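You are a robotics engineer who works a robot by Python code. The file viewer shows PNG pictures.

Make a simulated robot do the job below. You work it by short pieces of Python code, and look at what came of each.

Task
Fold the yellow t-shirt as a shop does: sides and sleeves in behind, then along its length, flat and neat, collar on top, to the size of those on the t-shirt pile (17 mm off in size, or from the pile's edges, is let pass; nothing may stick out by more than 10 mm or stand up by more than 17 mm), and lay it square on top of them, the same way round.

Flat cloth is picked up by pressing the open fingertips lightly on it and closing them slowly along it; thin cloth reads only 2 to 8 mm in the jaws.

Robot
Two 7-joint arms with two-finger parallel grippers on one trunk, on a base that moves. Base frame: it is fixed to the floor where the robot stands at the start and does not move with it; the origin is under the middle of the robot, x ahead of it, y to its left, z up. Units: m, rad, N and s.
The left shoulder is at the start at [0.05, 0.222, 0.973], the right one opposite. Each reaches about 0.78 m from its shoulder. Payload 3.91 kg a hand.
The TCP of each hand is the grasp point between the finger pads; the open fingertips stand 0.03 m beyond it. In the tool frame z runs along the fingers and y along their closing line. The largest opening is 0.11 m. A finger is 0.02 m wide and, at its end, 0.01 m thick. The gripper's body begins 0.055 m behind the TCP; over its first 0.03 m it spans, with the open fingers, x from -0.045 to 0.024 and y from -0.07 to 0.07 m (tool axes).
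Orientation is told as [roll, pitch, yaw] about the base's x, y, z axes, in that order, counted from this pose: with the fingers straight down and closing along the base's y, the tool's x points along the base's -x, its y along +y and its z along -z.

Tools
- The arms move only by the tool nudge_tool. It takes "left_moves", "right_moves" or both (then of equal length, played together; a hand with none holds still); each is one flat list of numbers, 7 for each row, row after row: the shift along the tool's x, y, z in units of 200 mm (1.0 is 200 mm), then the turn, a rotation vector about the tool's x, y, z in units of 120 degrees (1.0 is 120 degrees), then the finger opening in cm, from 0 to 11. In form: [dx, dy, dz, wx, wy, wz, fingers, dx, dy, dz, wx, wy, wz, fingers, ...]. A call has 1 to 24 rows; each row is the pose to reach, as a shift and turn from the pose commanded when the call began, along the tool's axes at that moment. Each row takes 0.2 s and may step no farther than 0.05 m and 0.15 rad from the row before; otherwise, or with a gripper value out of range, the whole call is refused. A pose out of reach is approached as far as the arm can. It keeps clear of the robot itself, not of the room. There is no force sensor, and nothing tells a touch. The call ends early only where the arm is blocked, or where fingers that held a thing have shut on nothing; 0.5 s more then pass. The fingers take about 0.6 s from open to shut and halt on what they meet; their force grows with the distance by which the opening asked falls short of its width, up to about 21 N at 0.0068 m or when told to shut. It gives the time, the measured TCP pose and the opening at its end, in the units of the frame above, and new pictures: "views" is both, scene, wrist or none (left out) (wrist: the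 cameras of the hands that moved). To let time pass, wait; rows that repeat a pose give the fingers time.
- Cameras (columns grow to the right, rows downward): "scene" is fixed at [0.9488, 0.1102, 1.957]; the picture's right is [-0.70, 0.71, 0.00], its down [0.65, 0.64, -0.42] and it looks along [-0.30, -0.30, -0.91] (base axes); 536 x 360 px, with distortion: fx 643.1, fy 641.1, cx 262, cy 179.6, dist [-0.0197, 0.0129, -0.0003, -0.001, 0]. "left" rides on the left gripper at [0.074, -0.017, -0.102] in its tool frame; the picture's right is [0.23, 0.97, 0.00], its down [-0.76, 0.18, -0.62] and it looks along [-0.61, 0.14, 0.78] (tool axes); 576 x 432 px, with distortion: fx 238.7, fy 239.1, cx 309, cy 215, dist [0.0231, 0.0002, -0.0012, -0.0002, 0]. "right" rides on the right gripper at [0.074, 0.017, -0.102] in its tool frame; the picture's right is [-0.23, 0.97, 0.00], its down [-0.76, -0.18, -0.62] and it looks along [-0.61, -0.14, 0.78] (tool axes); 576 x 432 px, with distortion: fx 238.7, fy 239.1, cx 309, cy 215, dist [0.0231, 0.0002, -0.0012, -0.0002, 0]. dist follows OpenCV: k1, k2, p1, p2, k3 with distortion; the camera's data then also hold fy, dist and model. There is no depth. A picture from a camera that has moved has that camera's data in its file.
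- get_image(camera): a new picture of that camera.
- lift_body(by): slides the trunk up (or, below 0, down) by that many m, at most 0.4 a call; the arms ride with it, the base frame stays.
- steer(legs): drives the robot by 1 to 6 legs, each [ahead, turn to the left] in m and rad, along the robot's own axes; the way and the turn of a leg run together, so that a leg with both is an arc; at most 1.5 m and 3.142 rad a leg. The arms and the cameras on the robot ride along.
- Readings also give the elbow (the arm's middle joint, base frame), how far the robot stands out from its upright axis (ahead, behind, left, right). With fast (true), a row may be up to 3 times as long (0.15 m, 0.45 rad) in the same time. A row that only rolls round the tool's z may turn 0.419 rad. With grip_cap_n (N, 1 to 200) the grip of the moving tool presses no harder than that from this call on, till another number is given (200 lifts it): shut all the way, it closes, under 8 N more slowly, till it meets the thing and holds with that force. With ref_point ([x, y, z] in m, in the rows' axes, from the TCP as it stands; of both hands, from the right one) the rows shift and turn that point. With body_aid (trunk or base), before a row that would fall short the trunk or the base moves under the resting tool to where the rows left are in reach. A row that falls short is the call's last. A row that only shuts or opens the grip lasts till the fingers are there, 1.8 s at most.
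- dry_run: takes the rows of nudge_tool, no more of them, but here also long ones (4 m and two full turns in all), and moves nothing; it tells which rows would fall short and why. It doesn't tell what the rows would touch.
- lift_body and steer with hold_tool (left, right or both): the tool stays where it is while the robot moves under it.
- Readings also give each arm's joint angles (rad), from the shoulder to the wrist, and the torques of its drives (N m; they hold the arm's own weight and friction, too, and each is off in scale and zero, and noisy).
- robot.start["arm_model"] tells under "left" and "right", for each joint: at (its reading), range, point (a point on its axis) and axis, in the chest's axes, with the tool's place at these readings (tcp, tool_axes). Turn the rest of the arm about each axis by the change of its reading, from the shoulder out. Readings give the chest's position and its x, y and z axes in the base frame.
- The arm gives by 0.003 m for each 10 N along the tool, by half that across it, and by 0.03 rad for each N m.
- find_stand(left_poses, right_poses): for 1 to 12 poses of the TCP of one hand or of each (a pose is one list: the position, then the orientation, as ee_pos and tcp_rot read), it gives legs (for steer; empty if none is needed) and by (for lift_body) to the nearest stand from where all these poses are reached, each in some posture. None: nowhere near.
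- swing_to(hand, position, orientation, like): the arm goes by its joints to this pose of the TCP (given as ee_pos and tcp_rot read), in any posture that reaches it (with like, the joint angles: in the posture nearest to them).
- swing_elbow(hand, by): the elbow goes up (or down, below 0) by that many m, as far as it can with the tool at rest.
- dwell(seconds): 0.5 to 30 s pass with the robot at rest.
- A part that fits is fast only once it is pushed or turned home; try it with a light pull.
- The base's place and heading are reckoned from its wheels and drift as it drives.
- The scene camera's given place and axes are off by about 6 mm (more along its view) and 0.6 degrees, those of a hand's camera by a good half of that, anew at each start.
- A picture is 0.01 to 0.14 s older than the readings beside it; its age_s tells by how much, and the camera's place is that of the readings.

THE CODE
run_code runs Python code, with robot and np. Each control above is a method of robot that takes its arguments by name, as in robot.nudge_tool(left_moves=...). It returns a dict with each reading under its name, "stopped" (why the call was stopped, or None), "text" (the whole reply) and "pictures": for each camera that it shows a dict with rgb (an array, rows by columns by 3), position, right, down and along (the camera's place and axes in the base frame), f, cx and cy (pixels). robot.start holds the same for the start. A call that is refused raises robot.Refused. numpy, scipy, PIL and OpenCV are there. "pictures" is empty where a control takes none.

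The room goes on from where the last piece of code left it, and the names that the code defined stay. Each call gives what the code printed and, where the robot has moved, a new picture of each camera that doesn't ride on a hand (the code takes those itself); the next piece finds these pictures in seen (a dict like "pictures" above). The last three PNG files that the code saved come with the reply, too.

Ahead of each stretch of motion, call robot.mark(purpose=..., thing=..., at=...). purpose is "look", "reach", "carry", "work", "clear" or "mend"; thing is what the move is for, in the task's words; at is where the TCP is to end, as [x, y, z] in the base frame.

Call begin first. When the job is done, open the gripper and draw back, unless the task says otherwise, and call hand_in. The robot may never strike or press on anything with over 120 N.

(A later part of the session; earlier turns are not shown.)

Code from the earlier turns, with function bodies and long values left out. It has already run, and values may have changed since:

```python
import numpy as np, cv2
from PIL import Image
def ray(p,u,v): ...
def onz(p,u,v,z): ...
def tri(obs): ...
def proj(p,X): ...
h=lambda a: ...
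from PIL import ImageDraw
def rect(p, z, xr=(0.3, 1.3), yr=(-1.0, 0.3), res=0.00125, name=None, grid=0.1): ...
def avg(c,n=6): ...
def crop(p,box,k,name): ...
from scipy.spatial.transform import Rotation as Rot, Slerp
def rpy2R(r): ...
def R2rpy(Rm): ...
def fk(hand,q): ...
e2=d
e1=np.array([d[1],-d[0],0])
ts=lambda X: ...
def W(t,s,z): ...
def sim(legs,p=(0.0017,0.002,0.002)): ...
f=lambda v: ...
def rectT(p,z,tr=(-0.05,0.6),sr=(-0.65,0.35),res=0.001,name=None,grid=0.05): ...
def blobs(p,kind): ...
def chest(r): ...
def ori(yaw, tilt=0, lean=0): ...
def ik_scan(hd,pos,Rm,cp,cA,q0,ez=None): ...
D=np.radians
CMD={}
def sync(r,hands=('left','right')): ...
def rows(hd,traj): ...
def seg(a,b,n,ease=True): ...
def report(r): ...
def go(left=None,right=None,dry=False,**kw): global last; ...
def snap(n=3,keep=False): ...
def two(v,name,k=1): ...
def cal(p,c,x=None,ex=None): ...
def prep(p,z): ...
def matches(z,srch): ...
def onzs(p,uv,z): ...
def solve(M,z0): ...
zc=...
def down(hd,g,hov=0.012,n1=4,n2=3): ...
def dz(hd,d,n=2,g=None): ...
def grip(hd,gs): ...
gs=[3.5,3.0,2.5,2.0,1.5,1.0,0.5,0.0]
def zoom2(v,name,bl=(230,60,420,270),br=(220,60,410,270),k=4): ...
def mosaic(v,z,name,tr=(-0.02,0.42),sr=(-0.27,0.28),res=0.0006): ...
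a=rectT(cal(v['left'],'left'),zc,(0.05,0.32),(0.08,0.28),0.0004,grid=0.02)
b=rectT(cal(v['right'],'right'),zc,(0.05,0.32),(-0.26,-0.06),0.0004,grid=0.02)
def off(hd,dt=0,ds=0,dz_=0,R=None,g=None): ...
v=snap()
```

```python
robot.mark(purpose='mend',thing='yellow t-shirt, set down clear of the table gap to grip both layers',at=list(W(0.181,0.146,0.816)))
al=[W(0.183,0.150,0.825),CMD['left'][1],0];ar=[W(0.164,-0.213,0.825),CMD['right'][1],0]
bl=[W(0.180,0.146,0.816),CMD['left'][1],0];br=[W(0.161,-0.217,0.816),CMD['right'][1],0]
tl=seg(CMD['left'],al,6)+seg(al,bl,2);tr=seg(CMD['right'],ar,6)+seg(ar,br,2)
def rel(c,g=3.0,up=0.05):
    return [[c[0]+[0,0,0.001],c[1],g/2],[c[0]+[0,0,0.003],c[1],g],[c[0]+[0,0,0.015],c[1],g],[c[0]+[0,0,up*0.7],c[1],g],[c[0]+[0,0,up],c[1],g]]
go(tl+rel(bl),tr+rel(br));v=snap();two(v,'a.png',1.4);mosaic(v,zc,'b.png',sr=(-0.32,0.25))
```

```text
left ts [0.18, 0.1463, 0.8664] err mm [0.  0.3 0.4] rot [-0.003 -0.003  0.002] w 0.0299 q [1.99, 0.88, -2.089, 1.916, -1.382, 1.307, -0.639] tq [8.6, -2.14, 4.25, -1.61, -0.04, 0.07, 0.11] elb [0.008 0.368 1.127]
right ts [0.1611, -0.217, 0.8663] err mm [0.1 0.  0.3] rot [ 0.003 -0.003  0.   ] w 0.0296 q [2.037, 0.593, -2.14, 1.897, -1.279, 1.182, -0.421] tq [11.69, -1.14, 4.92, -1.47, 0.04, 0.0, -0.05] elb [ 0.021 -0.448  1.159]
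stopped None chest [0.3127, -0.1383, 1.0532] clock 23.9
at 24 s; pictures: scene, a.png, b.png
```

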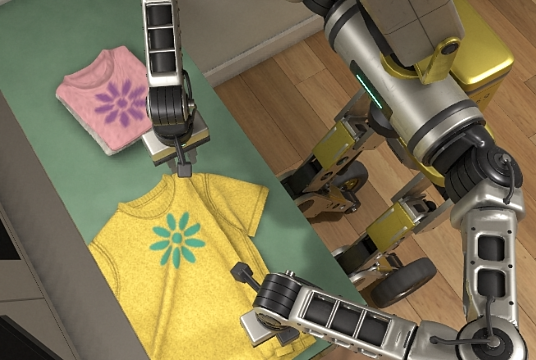

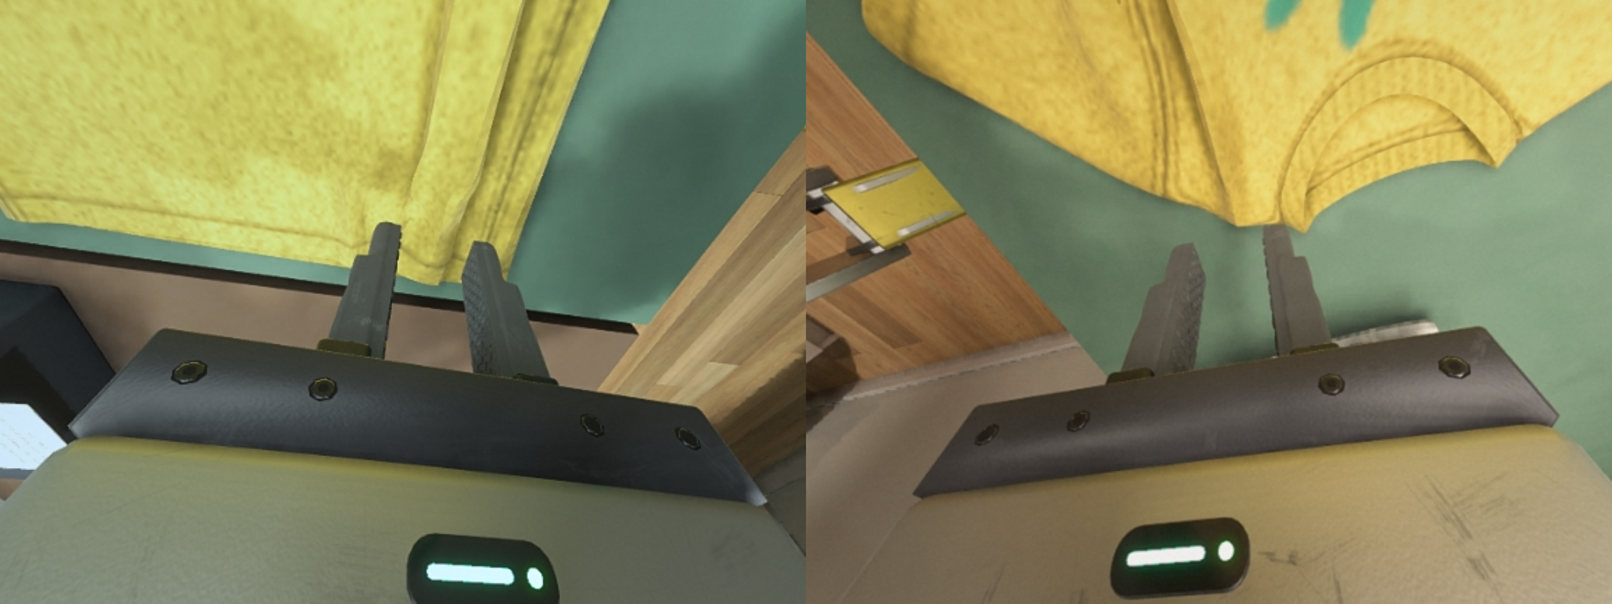

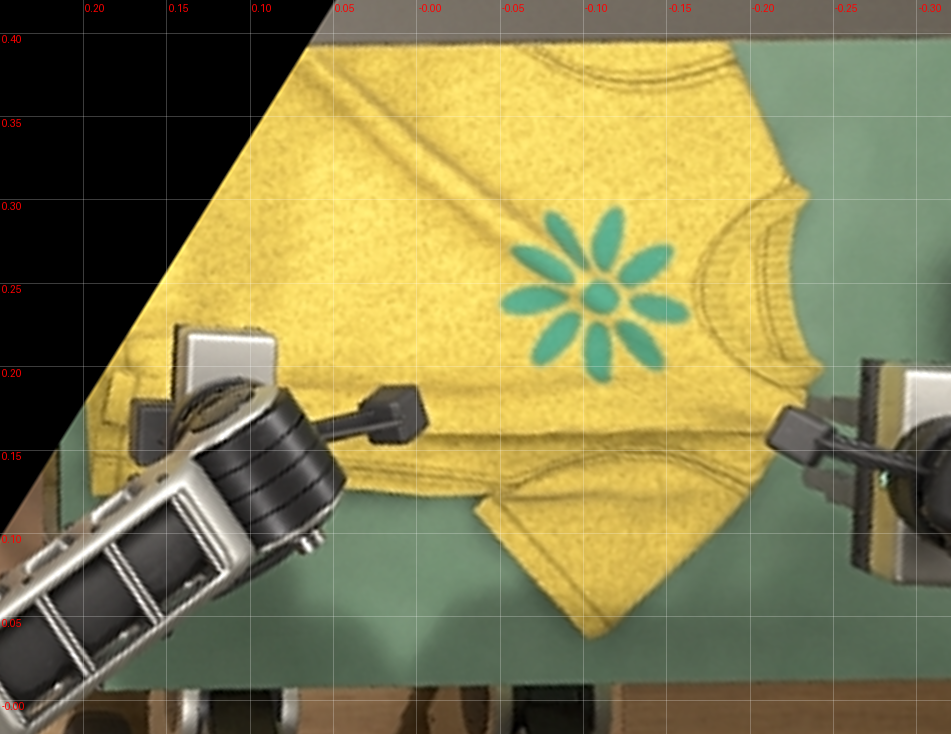

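```python
def ends(v,name,tr=(0.05,0.36),sl=(0.04,0.26),sr=(-0.3,-0.08),res=0.0003,z=None):
    z=zc if z is None else z
    a=rectT(cal(v['left'],'left'),z,tr,sl,res,grid=0.02);b=rectT(cal(v['right'],'right'),z,tr,sr,res,grid=0.02)
    Image.fromarray(np.hstack([np.array(a),np.array(b)])).save(name)
zc=0.7835
ends(v,'a.png');crop(v['left'],(150,60,450,260),5,'b.png');crop(v['scene'],(200,260,360,360),8,'c.png')
```

```text
at 24 s; pictures: a.png, b.png, c.png
```

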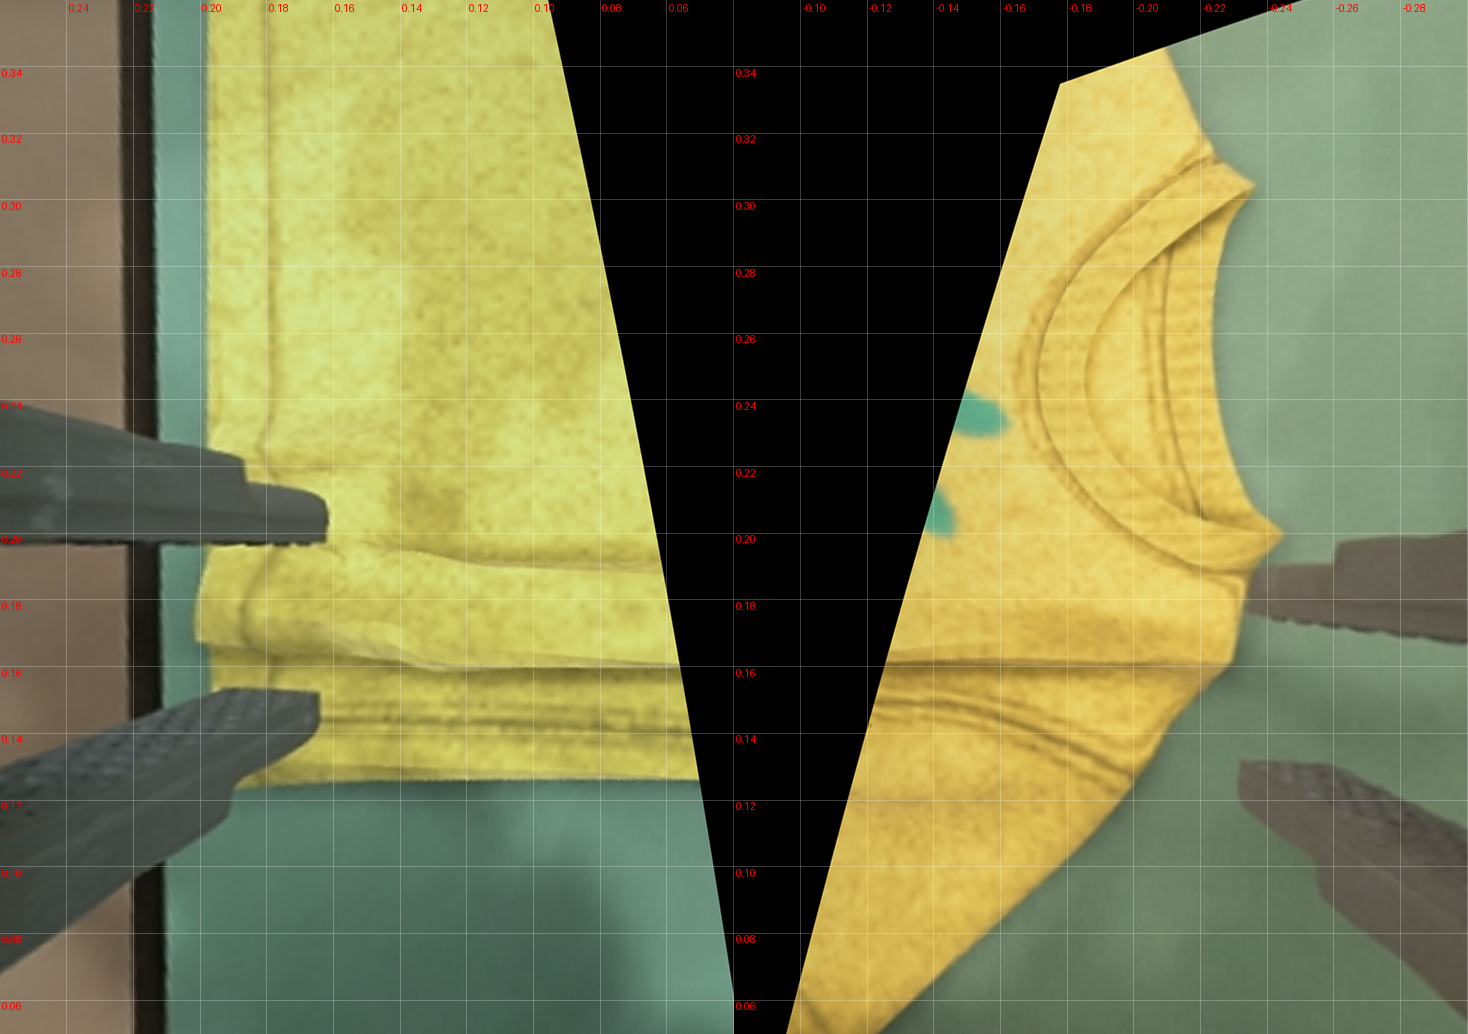

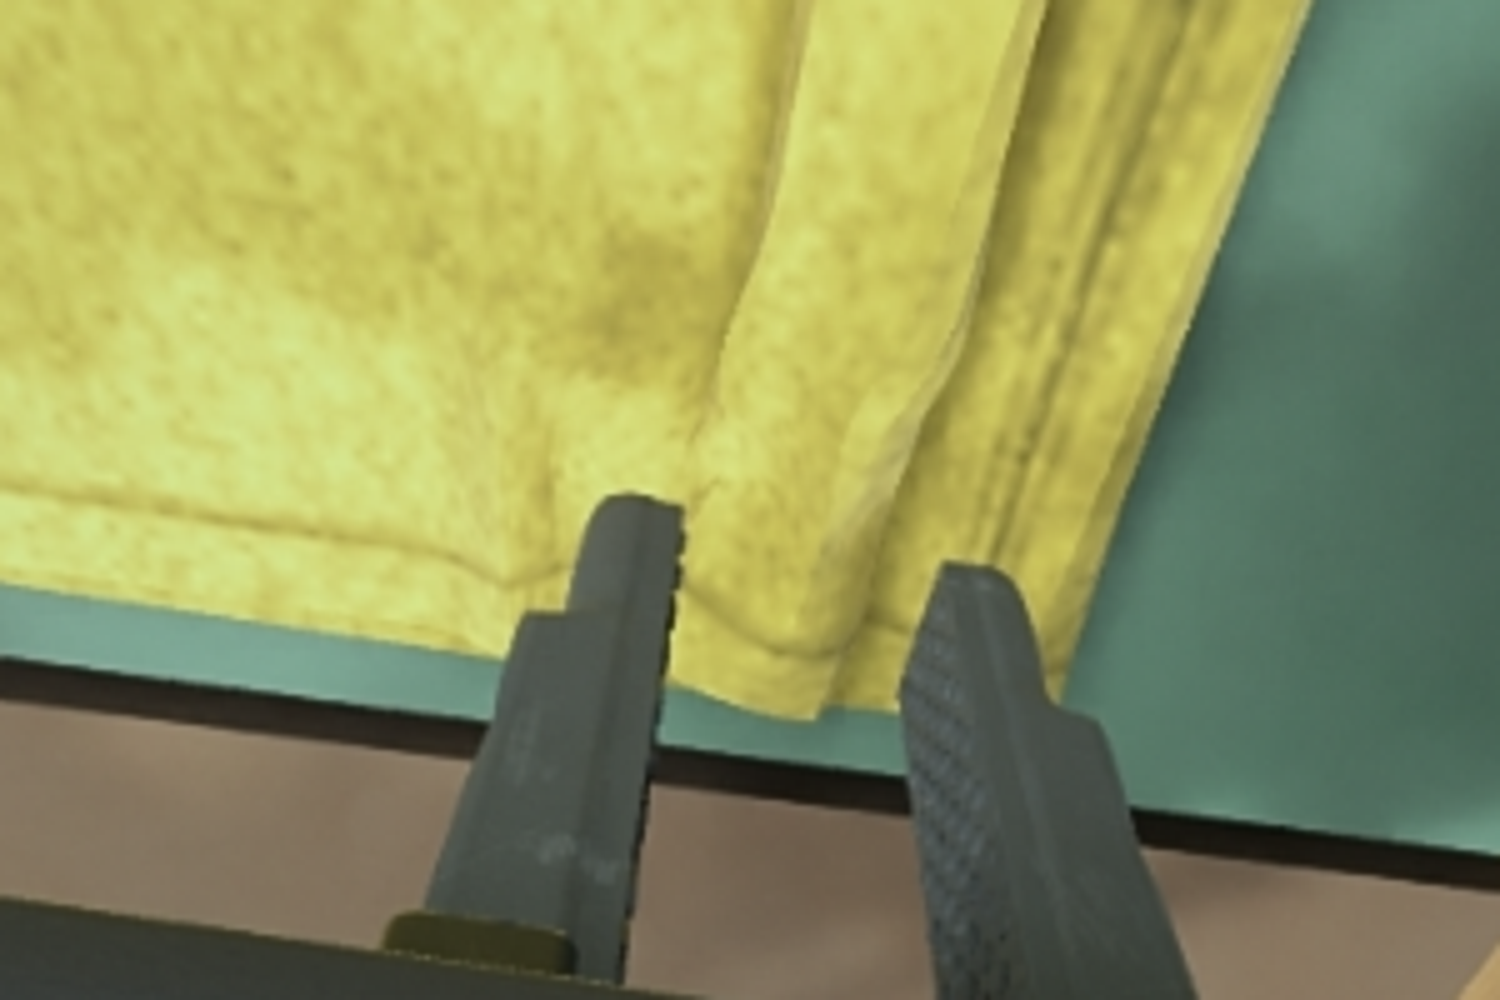

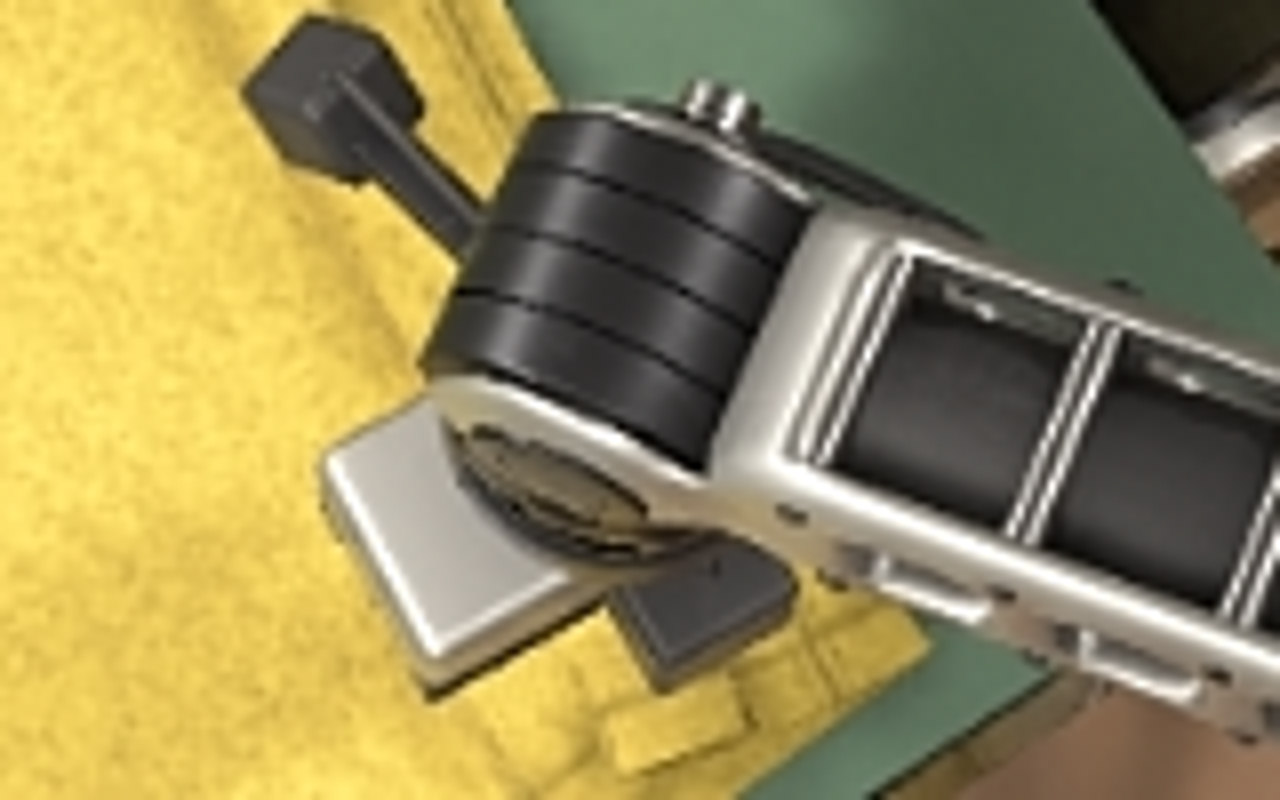

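```python
robot.mark(purpose='mend',thing='yellow t-shirt, smooth the pleat out',at=list(W(0.112,0.17,0.812)))
Rl=CMD['left'][1];Rr=CMD['right'][1]
def P_(t,s,z,Rm,g): return [W(t,s,z),Rm,g]
def path(hd,wps,ease=True):
    out=[];c=CMD[hd]
    for w,n in wps: out+=seg(c,w,n,ease);c=w
    return out
tl=path('left',[(P_(0.147,0.172,0.828,Rl,0),4),(P_(0.146,0.172,0.812,Rl,0),3),(P_(0.110,0.174,0.812,Rl,0),5),(P_(0.112,0.174,0.83,Rl,0.5),2),(P_(0.15,0.178,0.865,ori(D(65)),2.5),3)])
tr=path('right',[(P_(0.127,-0.180,0.828,Rr,0),4),(P_(0.126,-0.180,0.812,Rr,0),3),(P_(0.106,-0.178,0.812,Rr,0),5),(P_(0.107,-0.178,0.83,Rr,0.5),2),(P_(0.14,-0.19,0.865,ori(D(-70)),2.5),3)])
tl+=seg(tl[-1],P_(0.175,0.18,0.875,ori(D(0)),4.2),6,False);tr+=seg(tr[-1],P_(0.165,-0.205,0.875,ori(D(0)),4.2),6,False)
# the last turn is mostly a roll; check the step sizes
def chk(hd,t):
    c=CMD[hd];m=[]
    for w in t: m.append((np.linalg.norm(w[0]-c[0]),np.linalg.norm(Rot.from_matrix(c[1].T@w[1]).as_rotvec())));c=w
    return np.max(m,0)
def resample(hd,t,maxr=0.145,maxp=0.045):
    return t
print(chk('left',tl),chk('right',tr))
tl=tl[:14];tr=tr[:14]
tl+=seg(tl[-1],P_(0.175,0.18,0.875,ori(D(8)),4.2),10,False);tr+=seg(tr[-1],P_(0.165,-0.205,0.875,ori(D(-11)),4.2),10,False)
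print(chk('left',tl),chk('right',tr))
go(tl,tr);v=snap();two(v,'a.png',1.4);mosaic(v,zc,'b.png',sr=(-0.32,0.25));ends(v,'c.png')
```

```text
[0.021 0.189] [0.02  0.204]
[0.017 0.138] [0.019 0.143]
left ts [0.1751, 0.1805, 0.8754] err mm [0.2 0.4 0.4] rot [-0.002  0.002 -0.004] w 0.0419 q [1.97, 1.004, -2.026, 1.93, -1.408, 1.393, -2.103] tq [8.38, -2.7, 4.8, -1.49, -0.04, 0.19, 0.09] elb [-0.016  0.391  1.113]
right ts [0.1646, -0.2054, 0.8749] err mm [-0.5 -0.3 -0.1] rot [-0.002 -0.004  0.002] w 0.0418 q [1.972, 0.588, -2.026, 1.871, -1.311, 1.267, -1.822] tq [12.54, -1.17, 5.08, -0.94, 0.04, -0.02, -0.02] elb [ 0.028 -0.447  1.146]
stopped None chest [0.3127, -0.1382, 1.0531] clock 29.3
at 29 s; pictures: scene, a.png, b.png, c.png
```

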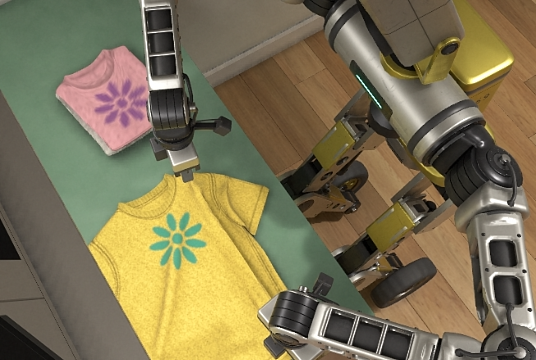

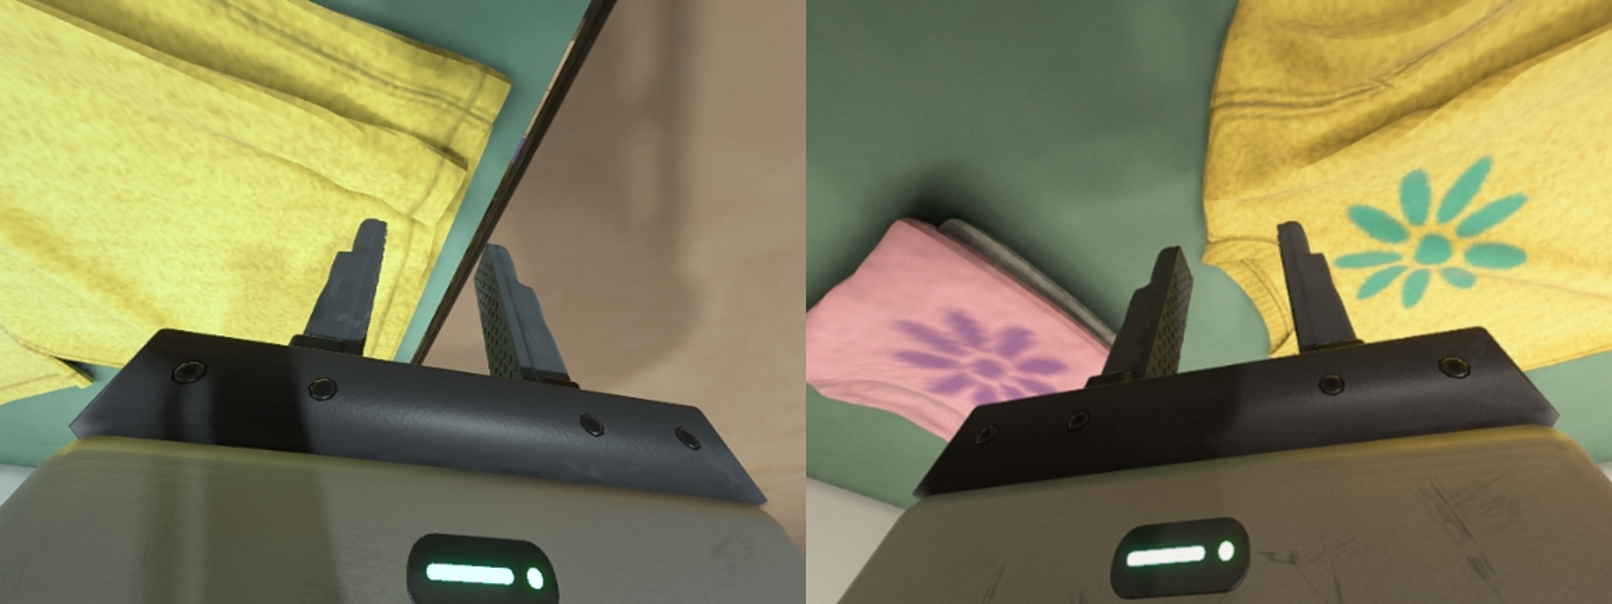

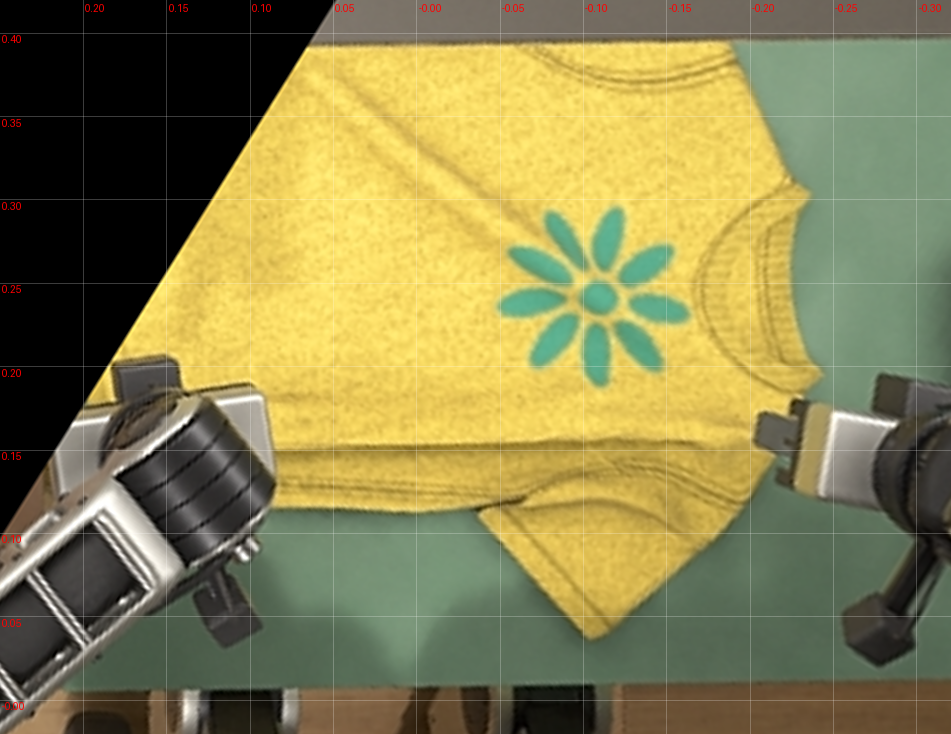

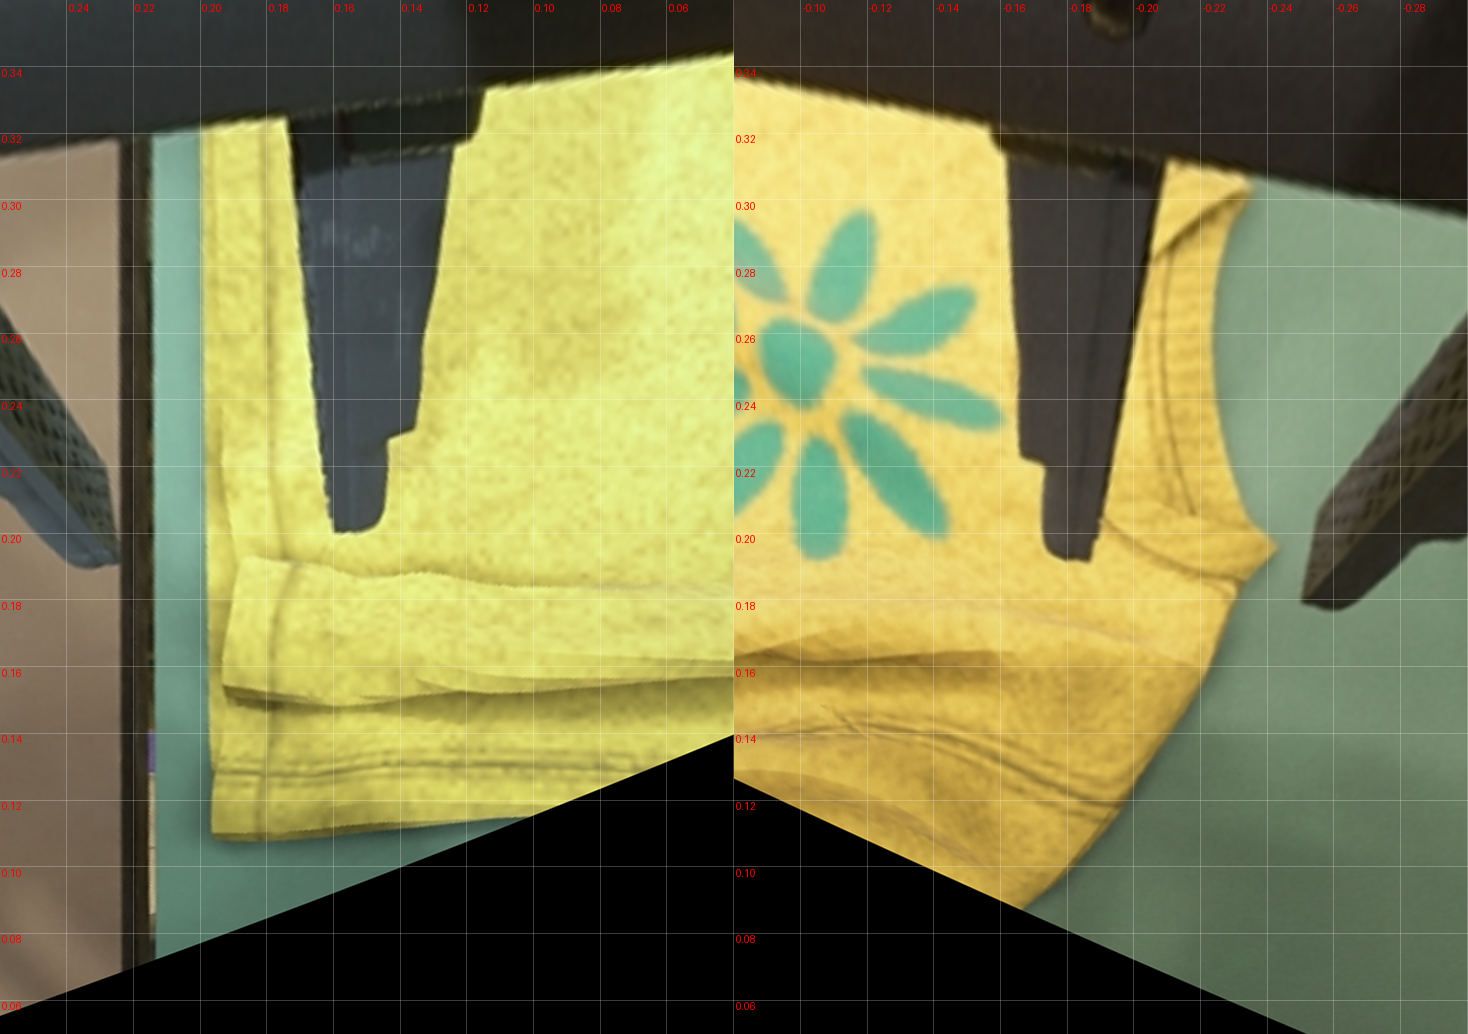

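```python
Z0=0.7800
def scoop_pose(pin,nang,w,hs,yaw,cap=16,press=0.0012,z0=None,lean0=0):
    # pin=(t,s) of the inner finger's face; nang = inward direction angle in the table frame (0=+t, 90=+s)
    z0=Z0 if z0 is None else z0
    n=e1*np.cos(nang)+e2*np.sin(nang);we=max(w,0.005)
    th=max(min(np.arcsin(min(hs/(we+0.006),1)),D(cap)),lean0)
    Rm=Rot.from_rotvec(np.cross([0,0,-1.],n)*th).as_matrix()@ori(yaw)
    a=n*np.cos(th)+np.array([0,0,np.sin(th)])
    Q=W(pin[0],pin[1],z0-press+(we+0.006)*np.sin(th))
    return [Q-a*we/2-Rm[:,2]*0.03,Rm,w*100]
def scoop(hd,pin,nang,w0,hs,yaw,n,napp=4,**k):
    ps=[scoop_pose(pin,nang,w,hs,yaw,**k) for w in np.linspace(w0,0.004,n+1)]
    hov=[ps[0][0]+[0,0,0.012],ps[0][1],ps[0][2]]
    app=seg(CMD[hd],hov,napp)+seg(hov,ps[0],3,False)
    fin=[ps[-1][0],ps[-1][1],0.0]
    return app,ps[1:]+[fin]
al,cl=scoop('left',(0.171,0.163),D(-90),0.040,0.0055,D(0),9)
ar,cr=scoop('right',(0.171,-0.195),D(75),0.036,0.0035,D(-15),9)
print(chk('left',al+cl),chk('right',ar+cr),[c[2] for c in cr])
robot.mark(purpose='reach',thing='yellow t-shirt, both layers at hem and shoulder',at=list(cl[-1][0]))
go(al,ar);v=snap();two(v,'a.png',1.4)
```

```text
[0.015 0.055] [0.016 0.055] [np.float64(3.2444444444444445), np.float64(2.888888888888889), np.float64(2.5333333333333328), np.float64(2.1777777777777776), np.float64(1.822222222222222), np.float64(1.4666666666666661), np.float64(1.1111111111111107), np.float64(0.7555555555555551), np.float64(0.4), 0.0]
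left ts [0.171, 0.1864, 0.8137] err mm [ 0. -0.  2.] rot [-0.    -0.004  0.006] w 0.0419 q [1.812, 1.079, -2.042, 1.923, -1.471, 1.197, -2.309] tq [6.87, -2.34, 3.78, -1.08, 0.03, 0.07, 0.11] elb [-0.026  0.404  1.082]
right ts [0.1656, -0.2143, 0.8121] err mm [0.  0.5 1.4] rot [-0.003 -0.002  0.001] w 0.0358 q [1.838, 0.646, -2.08, 1.887, -1.452, 1.098, -1.758] tq [10.4, -1.49, 4.1, -0.61, -0.03, -0.2, -0.04] elb [ 0.029 -0.462  1.109]
stopped None chest [0.3121, -0.1382, 1.0533] clock 30.9
at 31 s; pictures: scene, a.png
```

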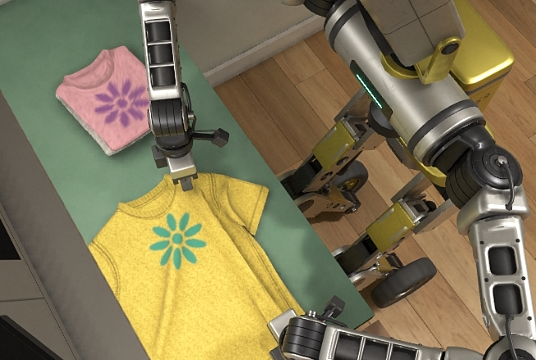

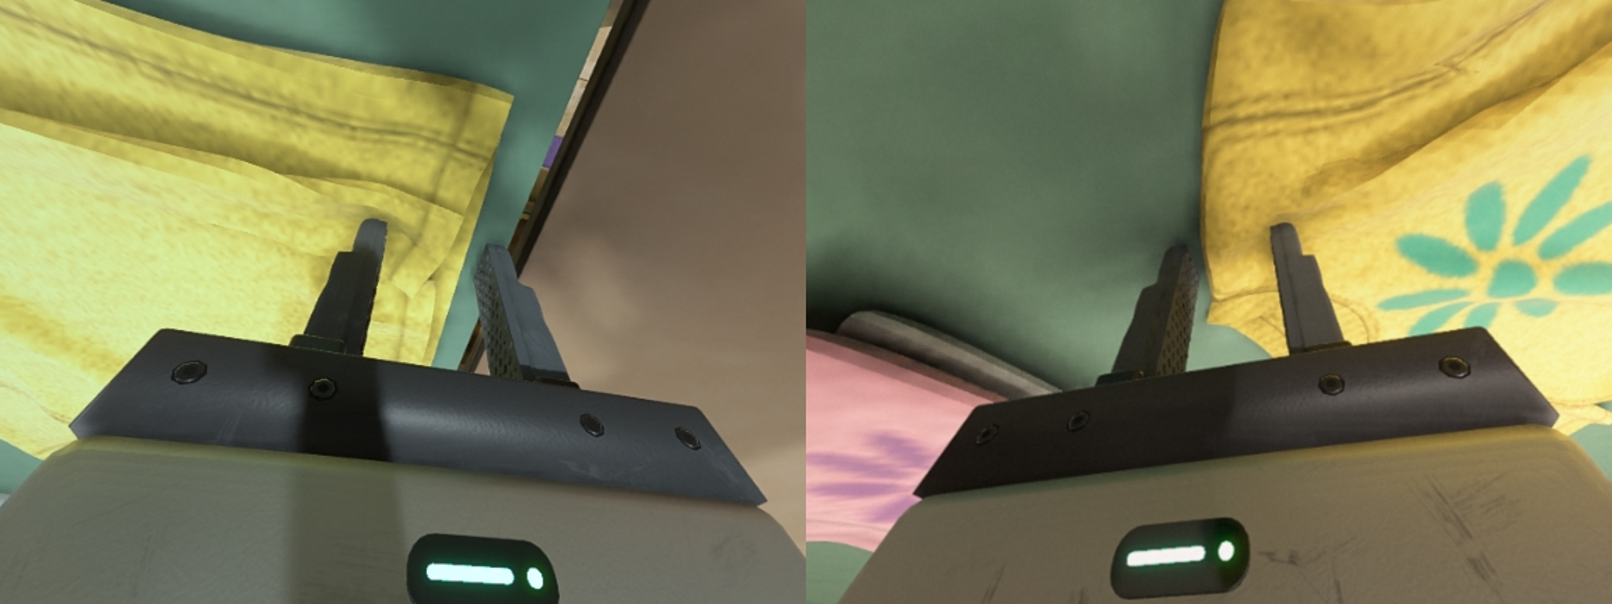

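```python
robot.mark(purpose='work',thing='yellow t-shirt, grip both layers on the near fold line',at=list(cl[-1][0]))
go(cl,cr);v=snap();two(v,'a.png',1.4);zoom2(v,'b.png')
```

```text
left ts [0.1709, 0.1741, 0.8123] err mm [0.  0.4 2.3] rot [ 0.    -0.004 -0.001] w 0.0029 q [1.78, 1.121, -2.025, 1.906, -1.356, 1.098, -2.423] tq [6.66, -2.25, 3.89, 0.03, 0.27, -0.25, 0.06] elb [-0.036  0.411  1.074]
right ts [0.1679, -0.2055, 0.8119] err mm [-0.4 -0.1  1.9] rot [-0.004 -0.001 -0.001] w 0.0026 q [1.803, 0.747, -2.058, 1.927, -1.45, 0.939, -1.82] tq [10.32, -1.71, 4.67, 0.04, 0.02, -0.68, -0.04] elb [ 0.013 -0.485  1.096]
stopped None chest [0.3121, -0.1381, 1.0525] clock 33.4
at 33 s; pictures: scene, a.png, b.png
```

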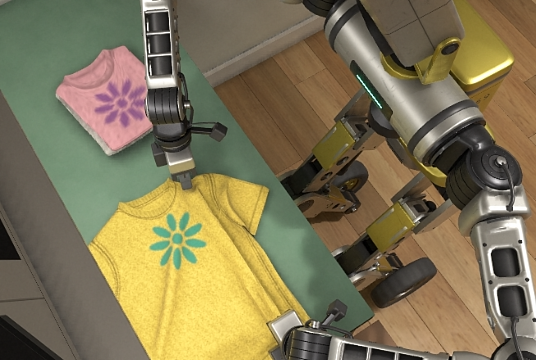

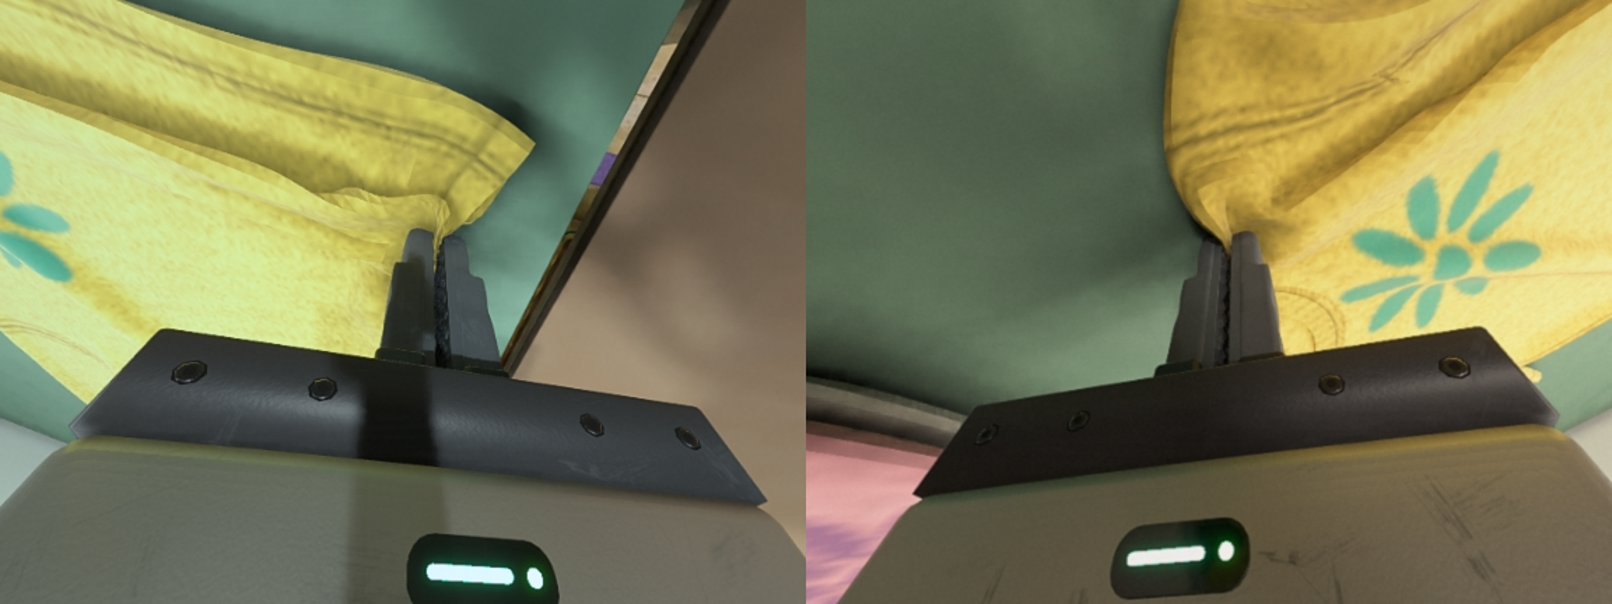

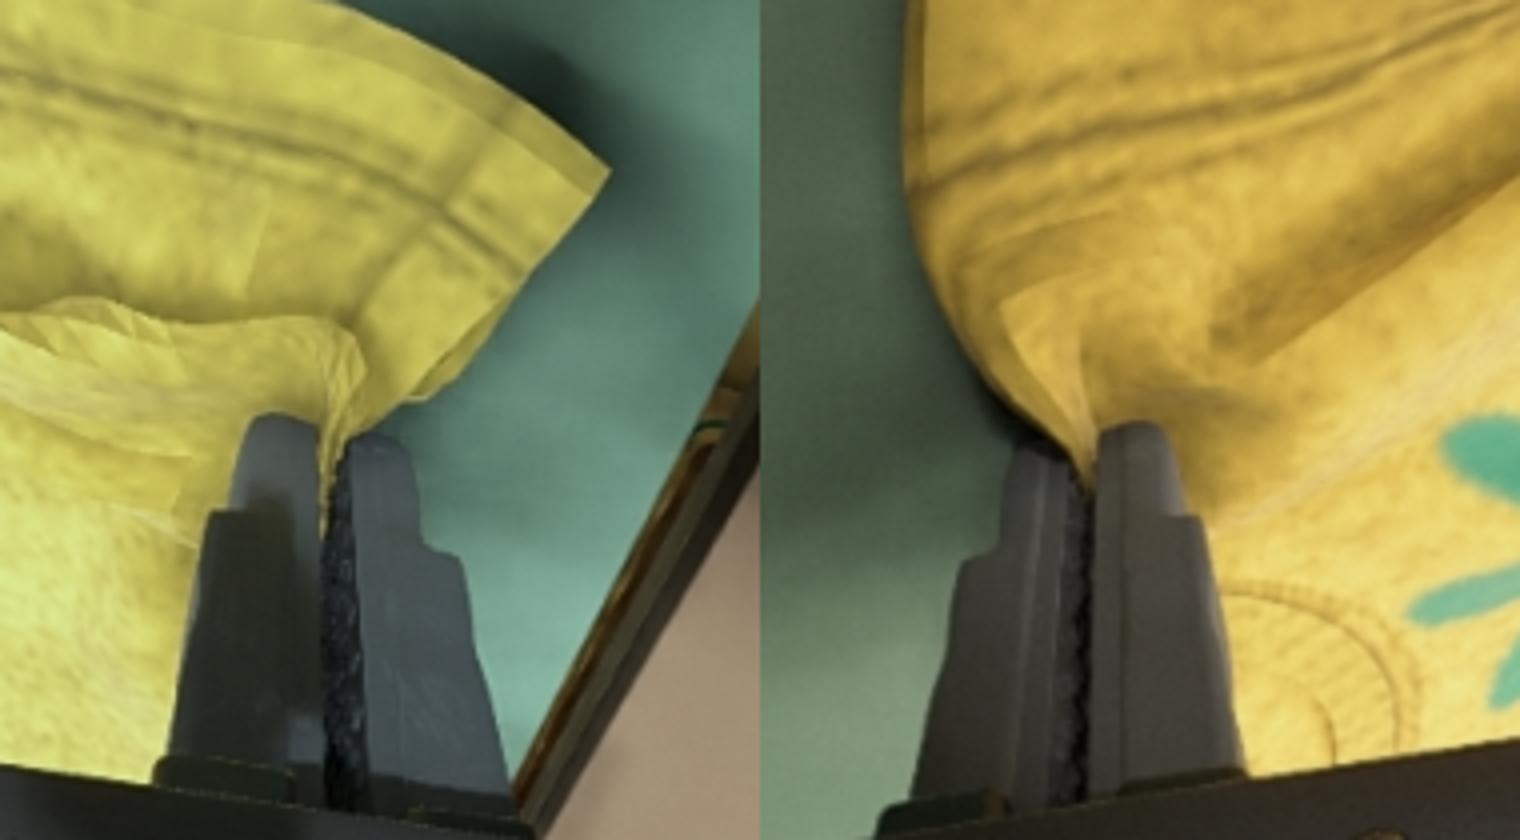

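```python
def tip(c): return ts(c[0]+c[1][:,2]*0.03)
def TP(t,s,hh,yaw=0,tilt=0,lean=0,g=0):
    Rm=ori(D(yaw),D(tilt),D(lean));return [W(t,s,Z0+hh)-Rm[:,2]*0.03,Rm,g]
print(tip(CMD['left']),tip(CMD['right']))
robot.mark(purpose='work',thing='yellow t-shirt, lift the near side to fold it behind',at=list(W(0.23,0.16,0.92)))
tl=path('left',[(TP(0.205,0.160,0.11,0,0,-20),8)]);tr=path('right',[(TP(0.205,-0.211,0.11,-5,0,20),8)])
go(tl,tr);v=snap();two(v,'a.png',1.4);crop(v['scene'],(70,140,380,360),3,'b.png')
```

```text
[0.171 0.165 0.781] [ 0.17  -0.197  0.781]
left ts [0.2051, 0.1701, 0.9186] err mm [ 0.1 -0.2  0.4] rot [-0.001  0.002 -0.001] w 0.0029 q [1.906, 1.075, -1.861, 1.752, -1.138, 1.333, -2.489] tq [8.27, -2.58, 4.72, -1.68, 0.19, -0.11, 0.05] elb [-0.029  0.403  1.1  ]
right ts [0.2048, -0.2207, 0.9186] err mm [-0.1  0.5  0.4] rot [ 0.001  0.001 -0.   ] w 0.0026 q [1.901, 0.773, -1.873, 1.712, -1.103, 1.213, -2.255] tq [12.74, -0.82, 5.75, -0.74, 0.18, -0.27, -0.04] elb [ 0.002 -0.49   1.121]
stopped None chest [0.3127, -0.1382, 1.0532] clock 35.5
at 36 s; pictures: scene, a.png, b.png
```

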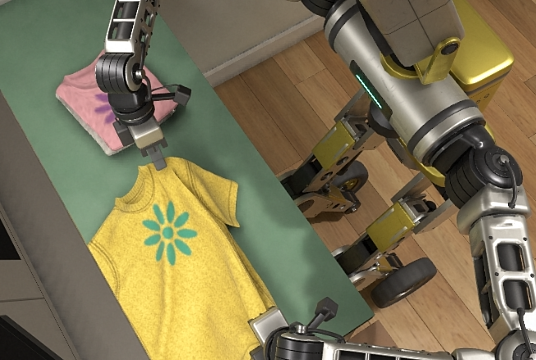

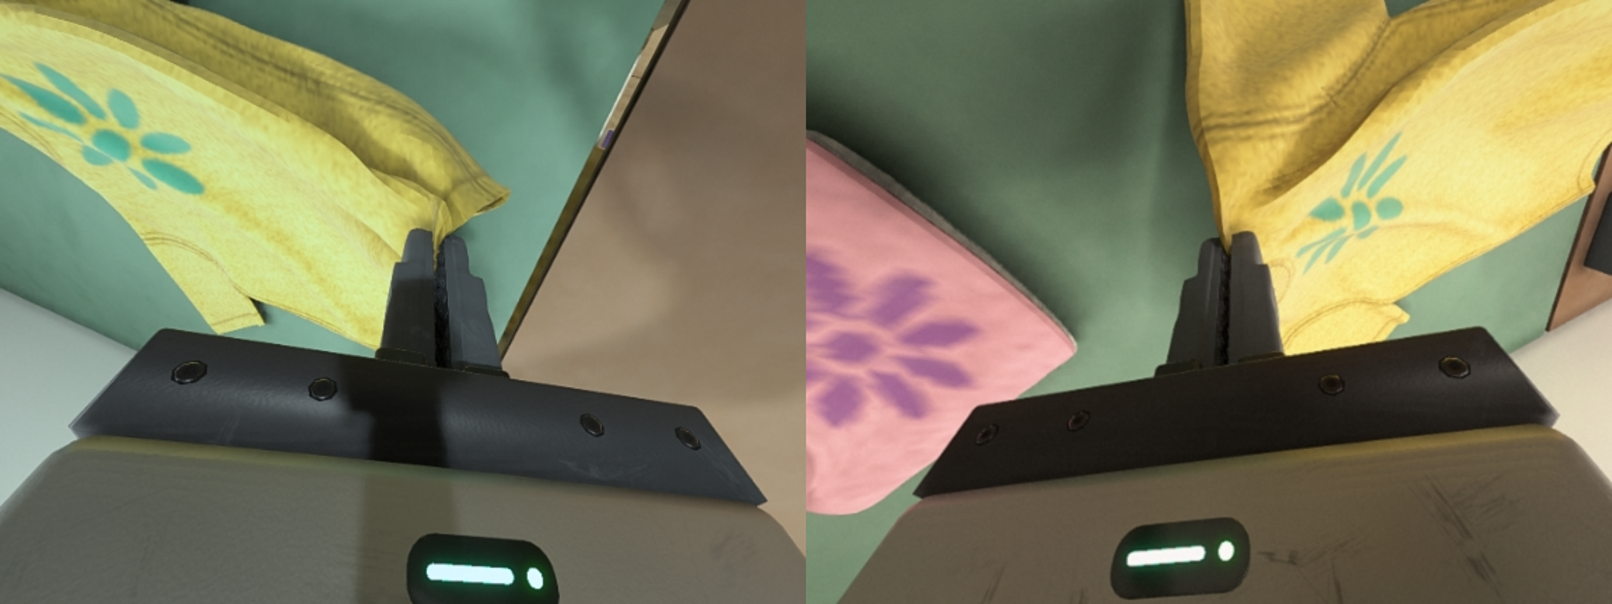

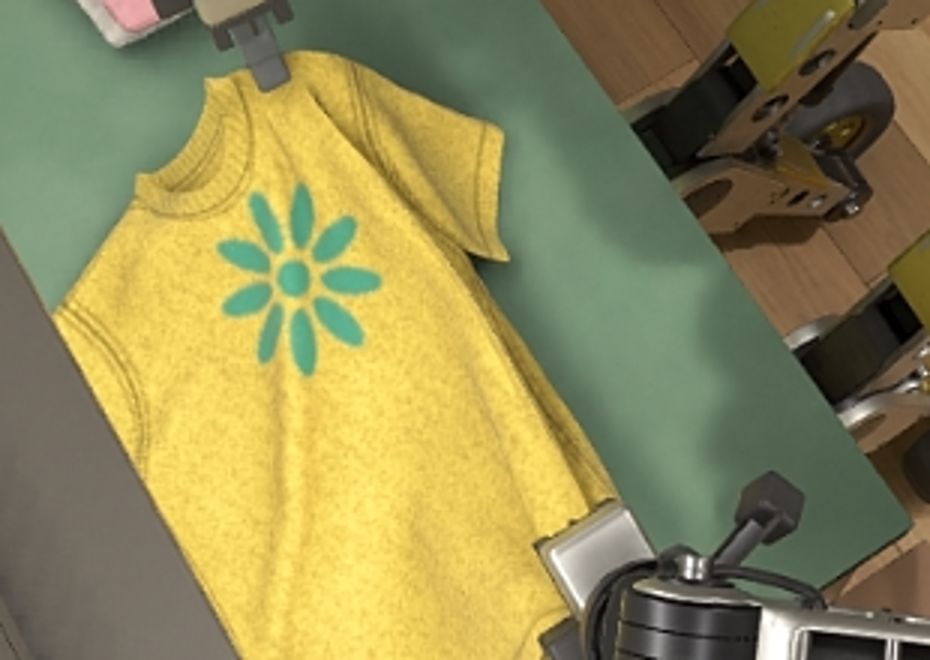

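```python
tl=path('left',[(TP(0.255,0.155,0.19,0,25,-20),8)]);tr=path('right',[(TP(0.25,-0.224,0.19,-5,25,20),8)])
go(tl,tr);v=snap();two(v,'a.png',1.4);crop(v['scene'],(50,110,380,360),3,'b.png')
```

```text
left ts [0.2428, 0.1648, 0.9958] err mm [-0.4 -0.4  0.3] rot [-0.003 -0.003 -0.001] w 0.0029 q [2.042, 1.14, -1.796, 1.876, -1.358, 1.154, -2.449] tq [8.62, -2.91, 4.67, -2.21, -0.18, -0.3, 0.11] elb [-0.052  0.414  1.113]
right ts [0.2381, -0.234, 0.9957] err mm [0.1 0.2 0.2] rot [ 0.    -0.    -0.003] w 0.0026 q [2.063, 0.881, -1.845, 1.854, -1.358, 1.054, -2.204] tq [11.75, -1.74, 5.62, -1.41, -0.15, -0.49, -0.05] elb [-0.032 -0.512  1.144]
stopped None chest [0.3128, -0.1383, 1.0526] clock 37.8
at 39 s; pictures: scene, a.png, b.png
```

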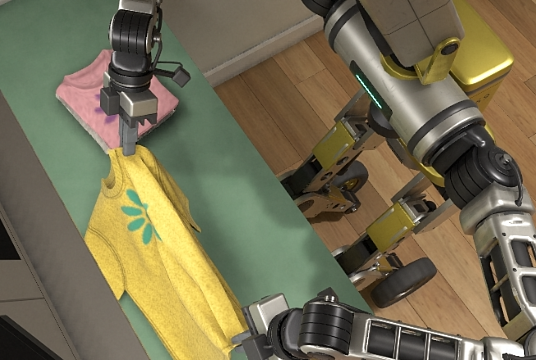

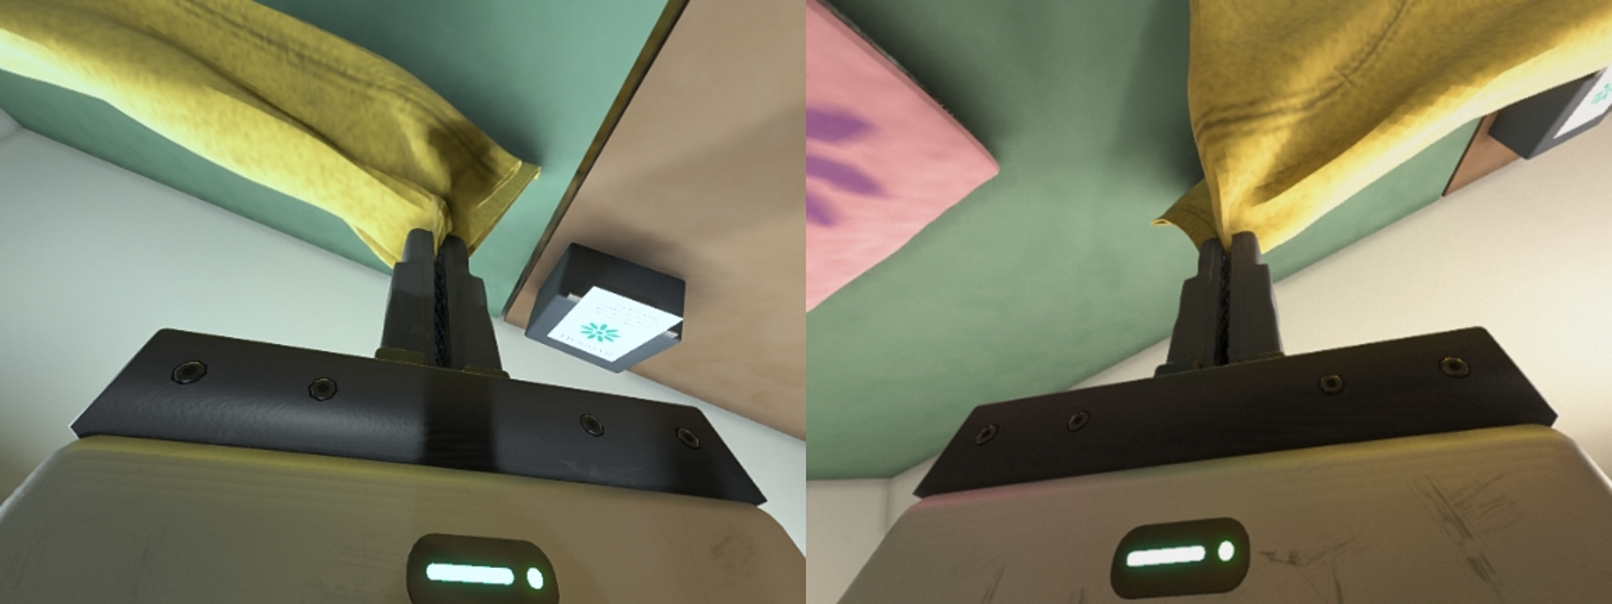

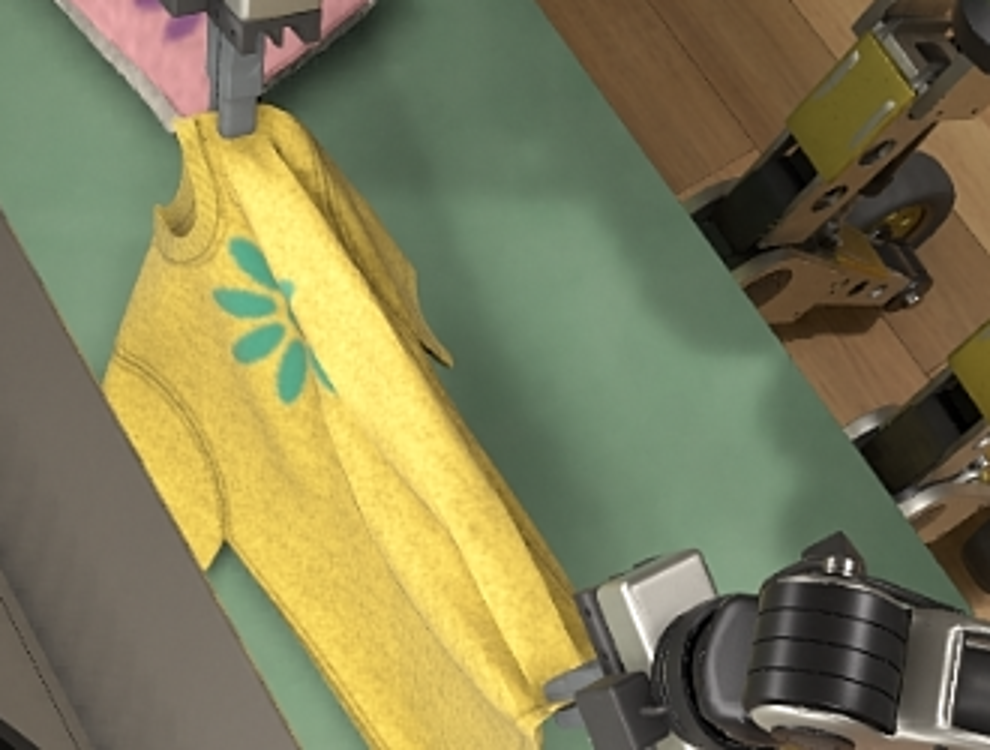

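```python
def overlay(v,c,lines,k=2,box=None):
    p=cal(v[c],c);im=Image.fromarray(p['rgb']).resize((p['rgb'].shape[1]*k,p['rgb'].shape[0]*k),Image.BICUBIC);d=ImageDraw.Draw(im)
    for X,col in lines:
        X=np.array(X);ok=(X-p['position'])@p['along']>0.02
        uv=(proj(p,X[ok])+0.5)*k
        d.line([tuple(a) for a in uv],fill=col,width=1)
    return im if box is None else im.crop(tuple(b*k for b in box))
def tipw(hd): return CMD[hd][0]+CMD[hd][1][:,2]*0.03
A,B=tipw('left'),tipw('right');kk=np.linspace(0,1,30)[:,None]
ln=[(A+(B-A)*kk-np.array([0,0,1])*4*sg*kk*(1-kk),c) for sg,c in ((0,'red'),(0.02,'blue'),(0.04,'black'))]
a=overlay(v,'left',ln);b=overlay(v,'right',ln);Image.fromarray(np.hstack([np.array(a)[:500,:800],np.array(b)[:500,352:]])).save('a.png');overlay(v,'scene',ln,4,(60,120,300,360)).save('b.png')
```

```text
at 39 s; pictures: a.png, b.png
```

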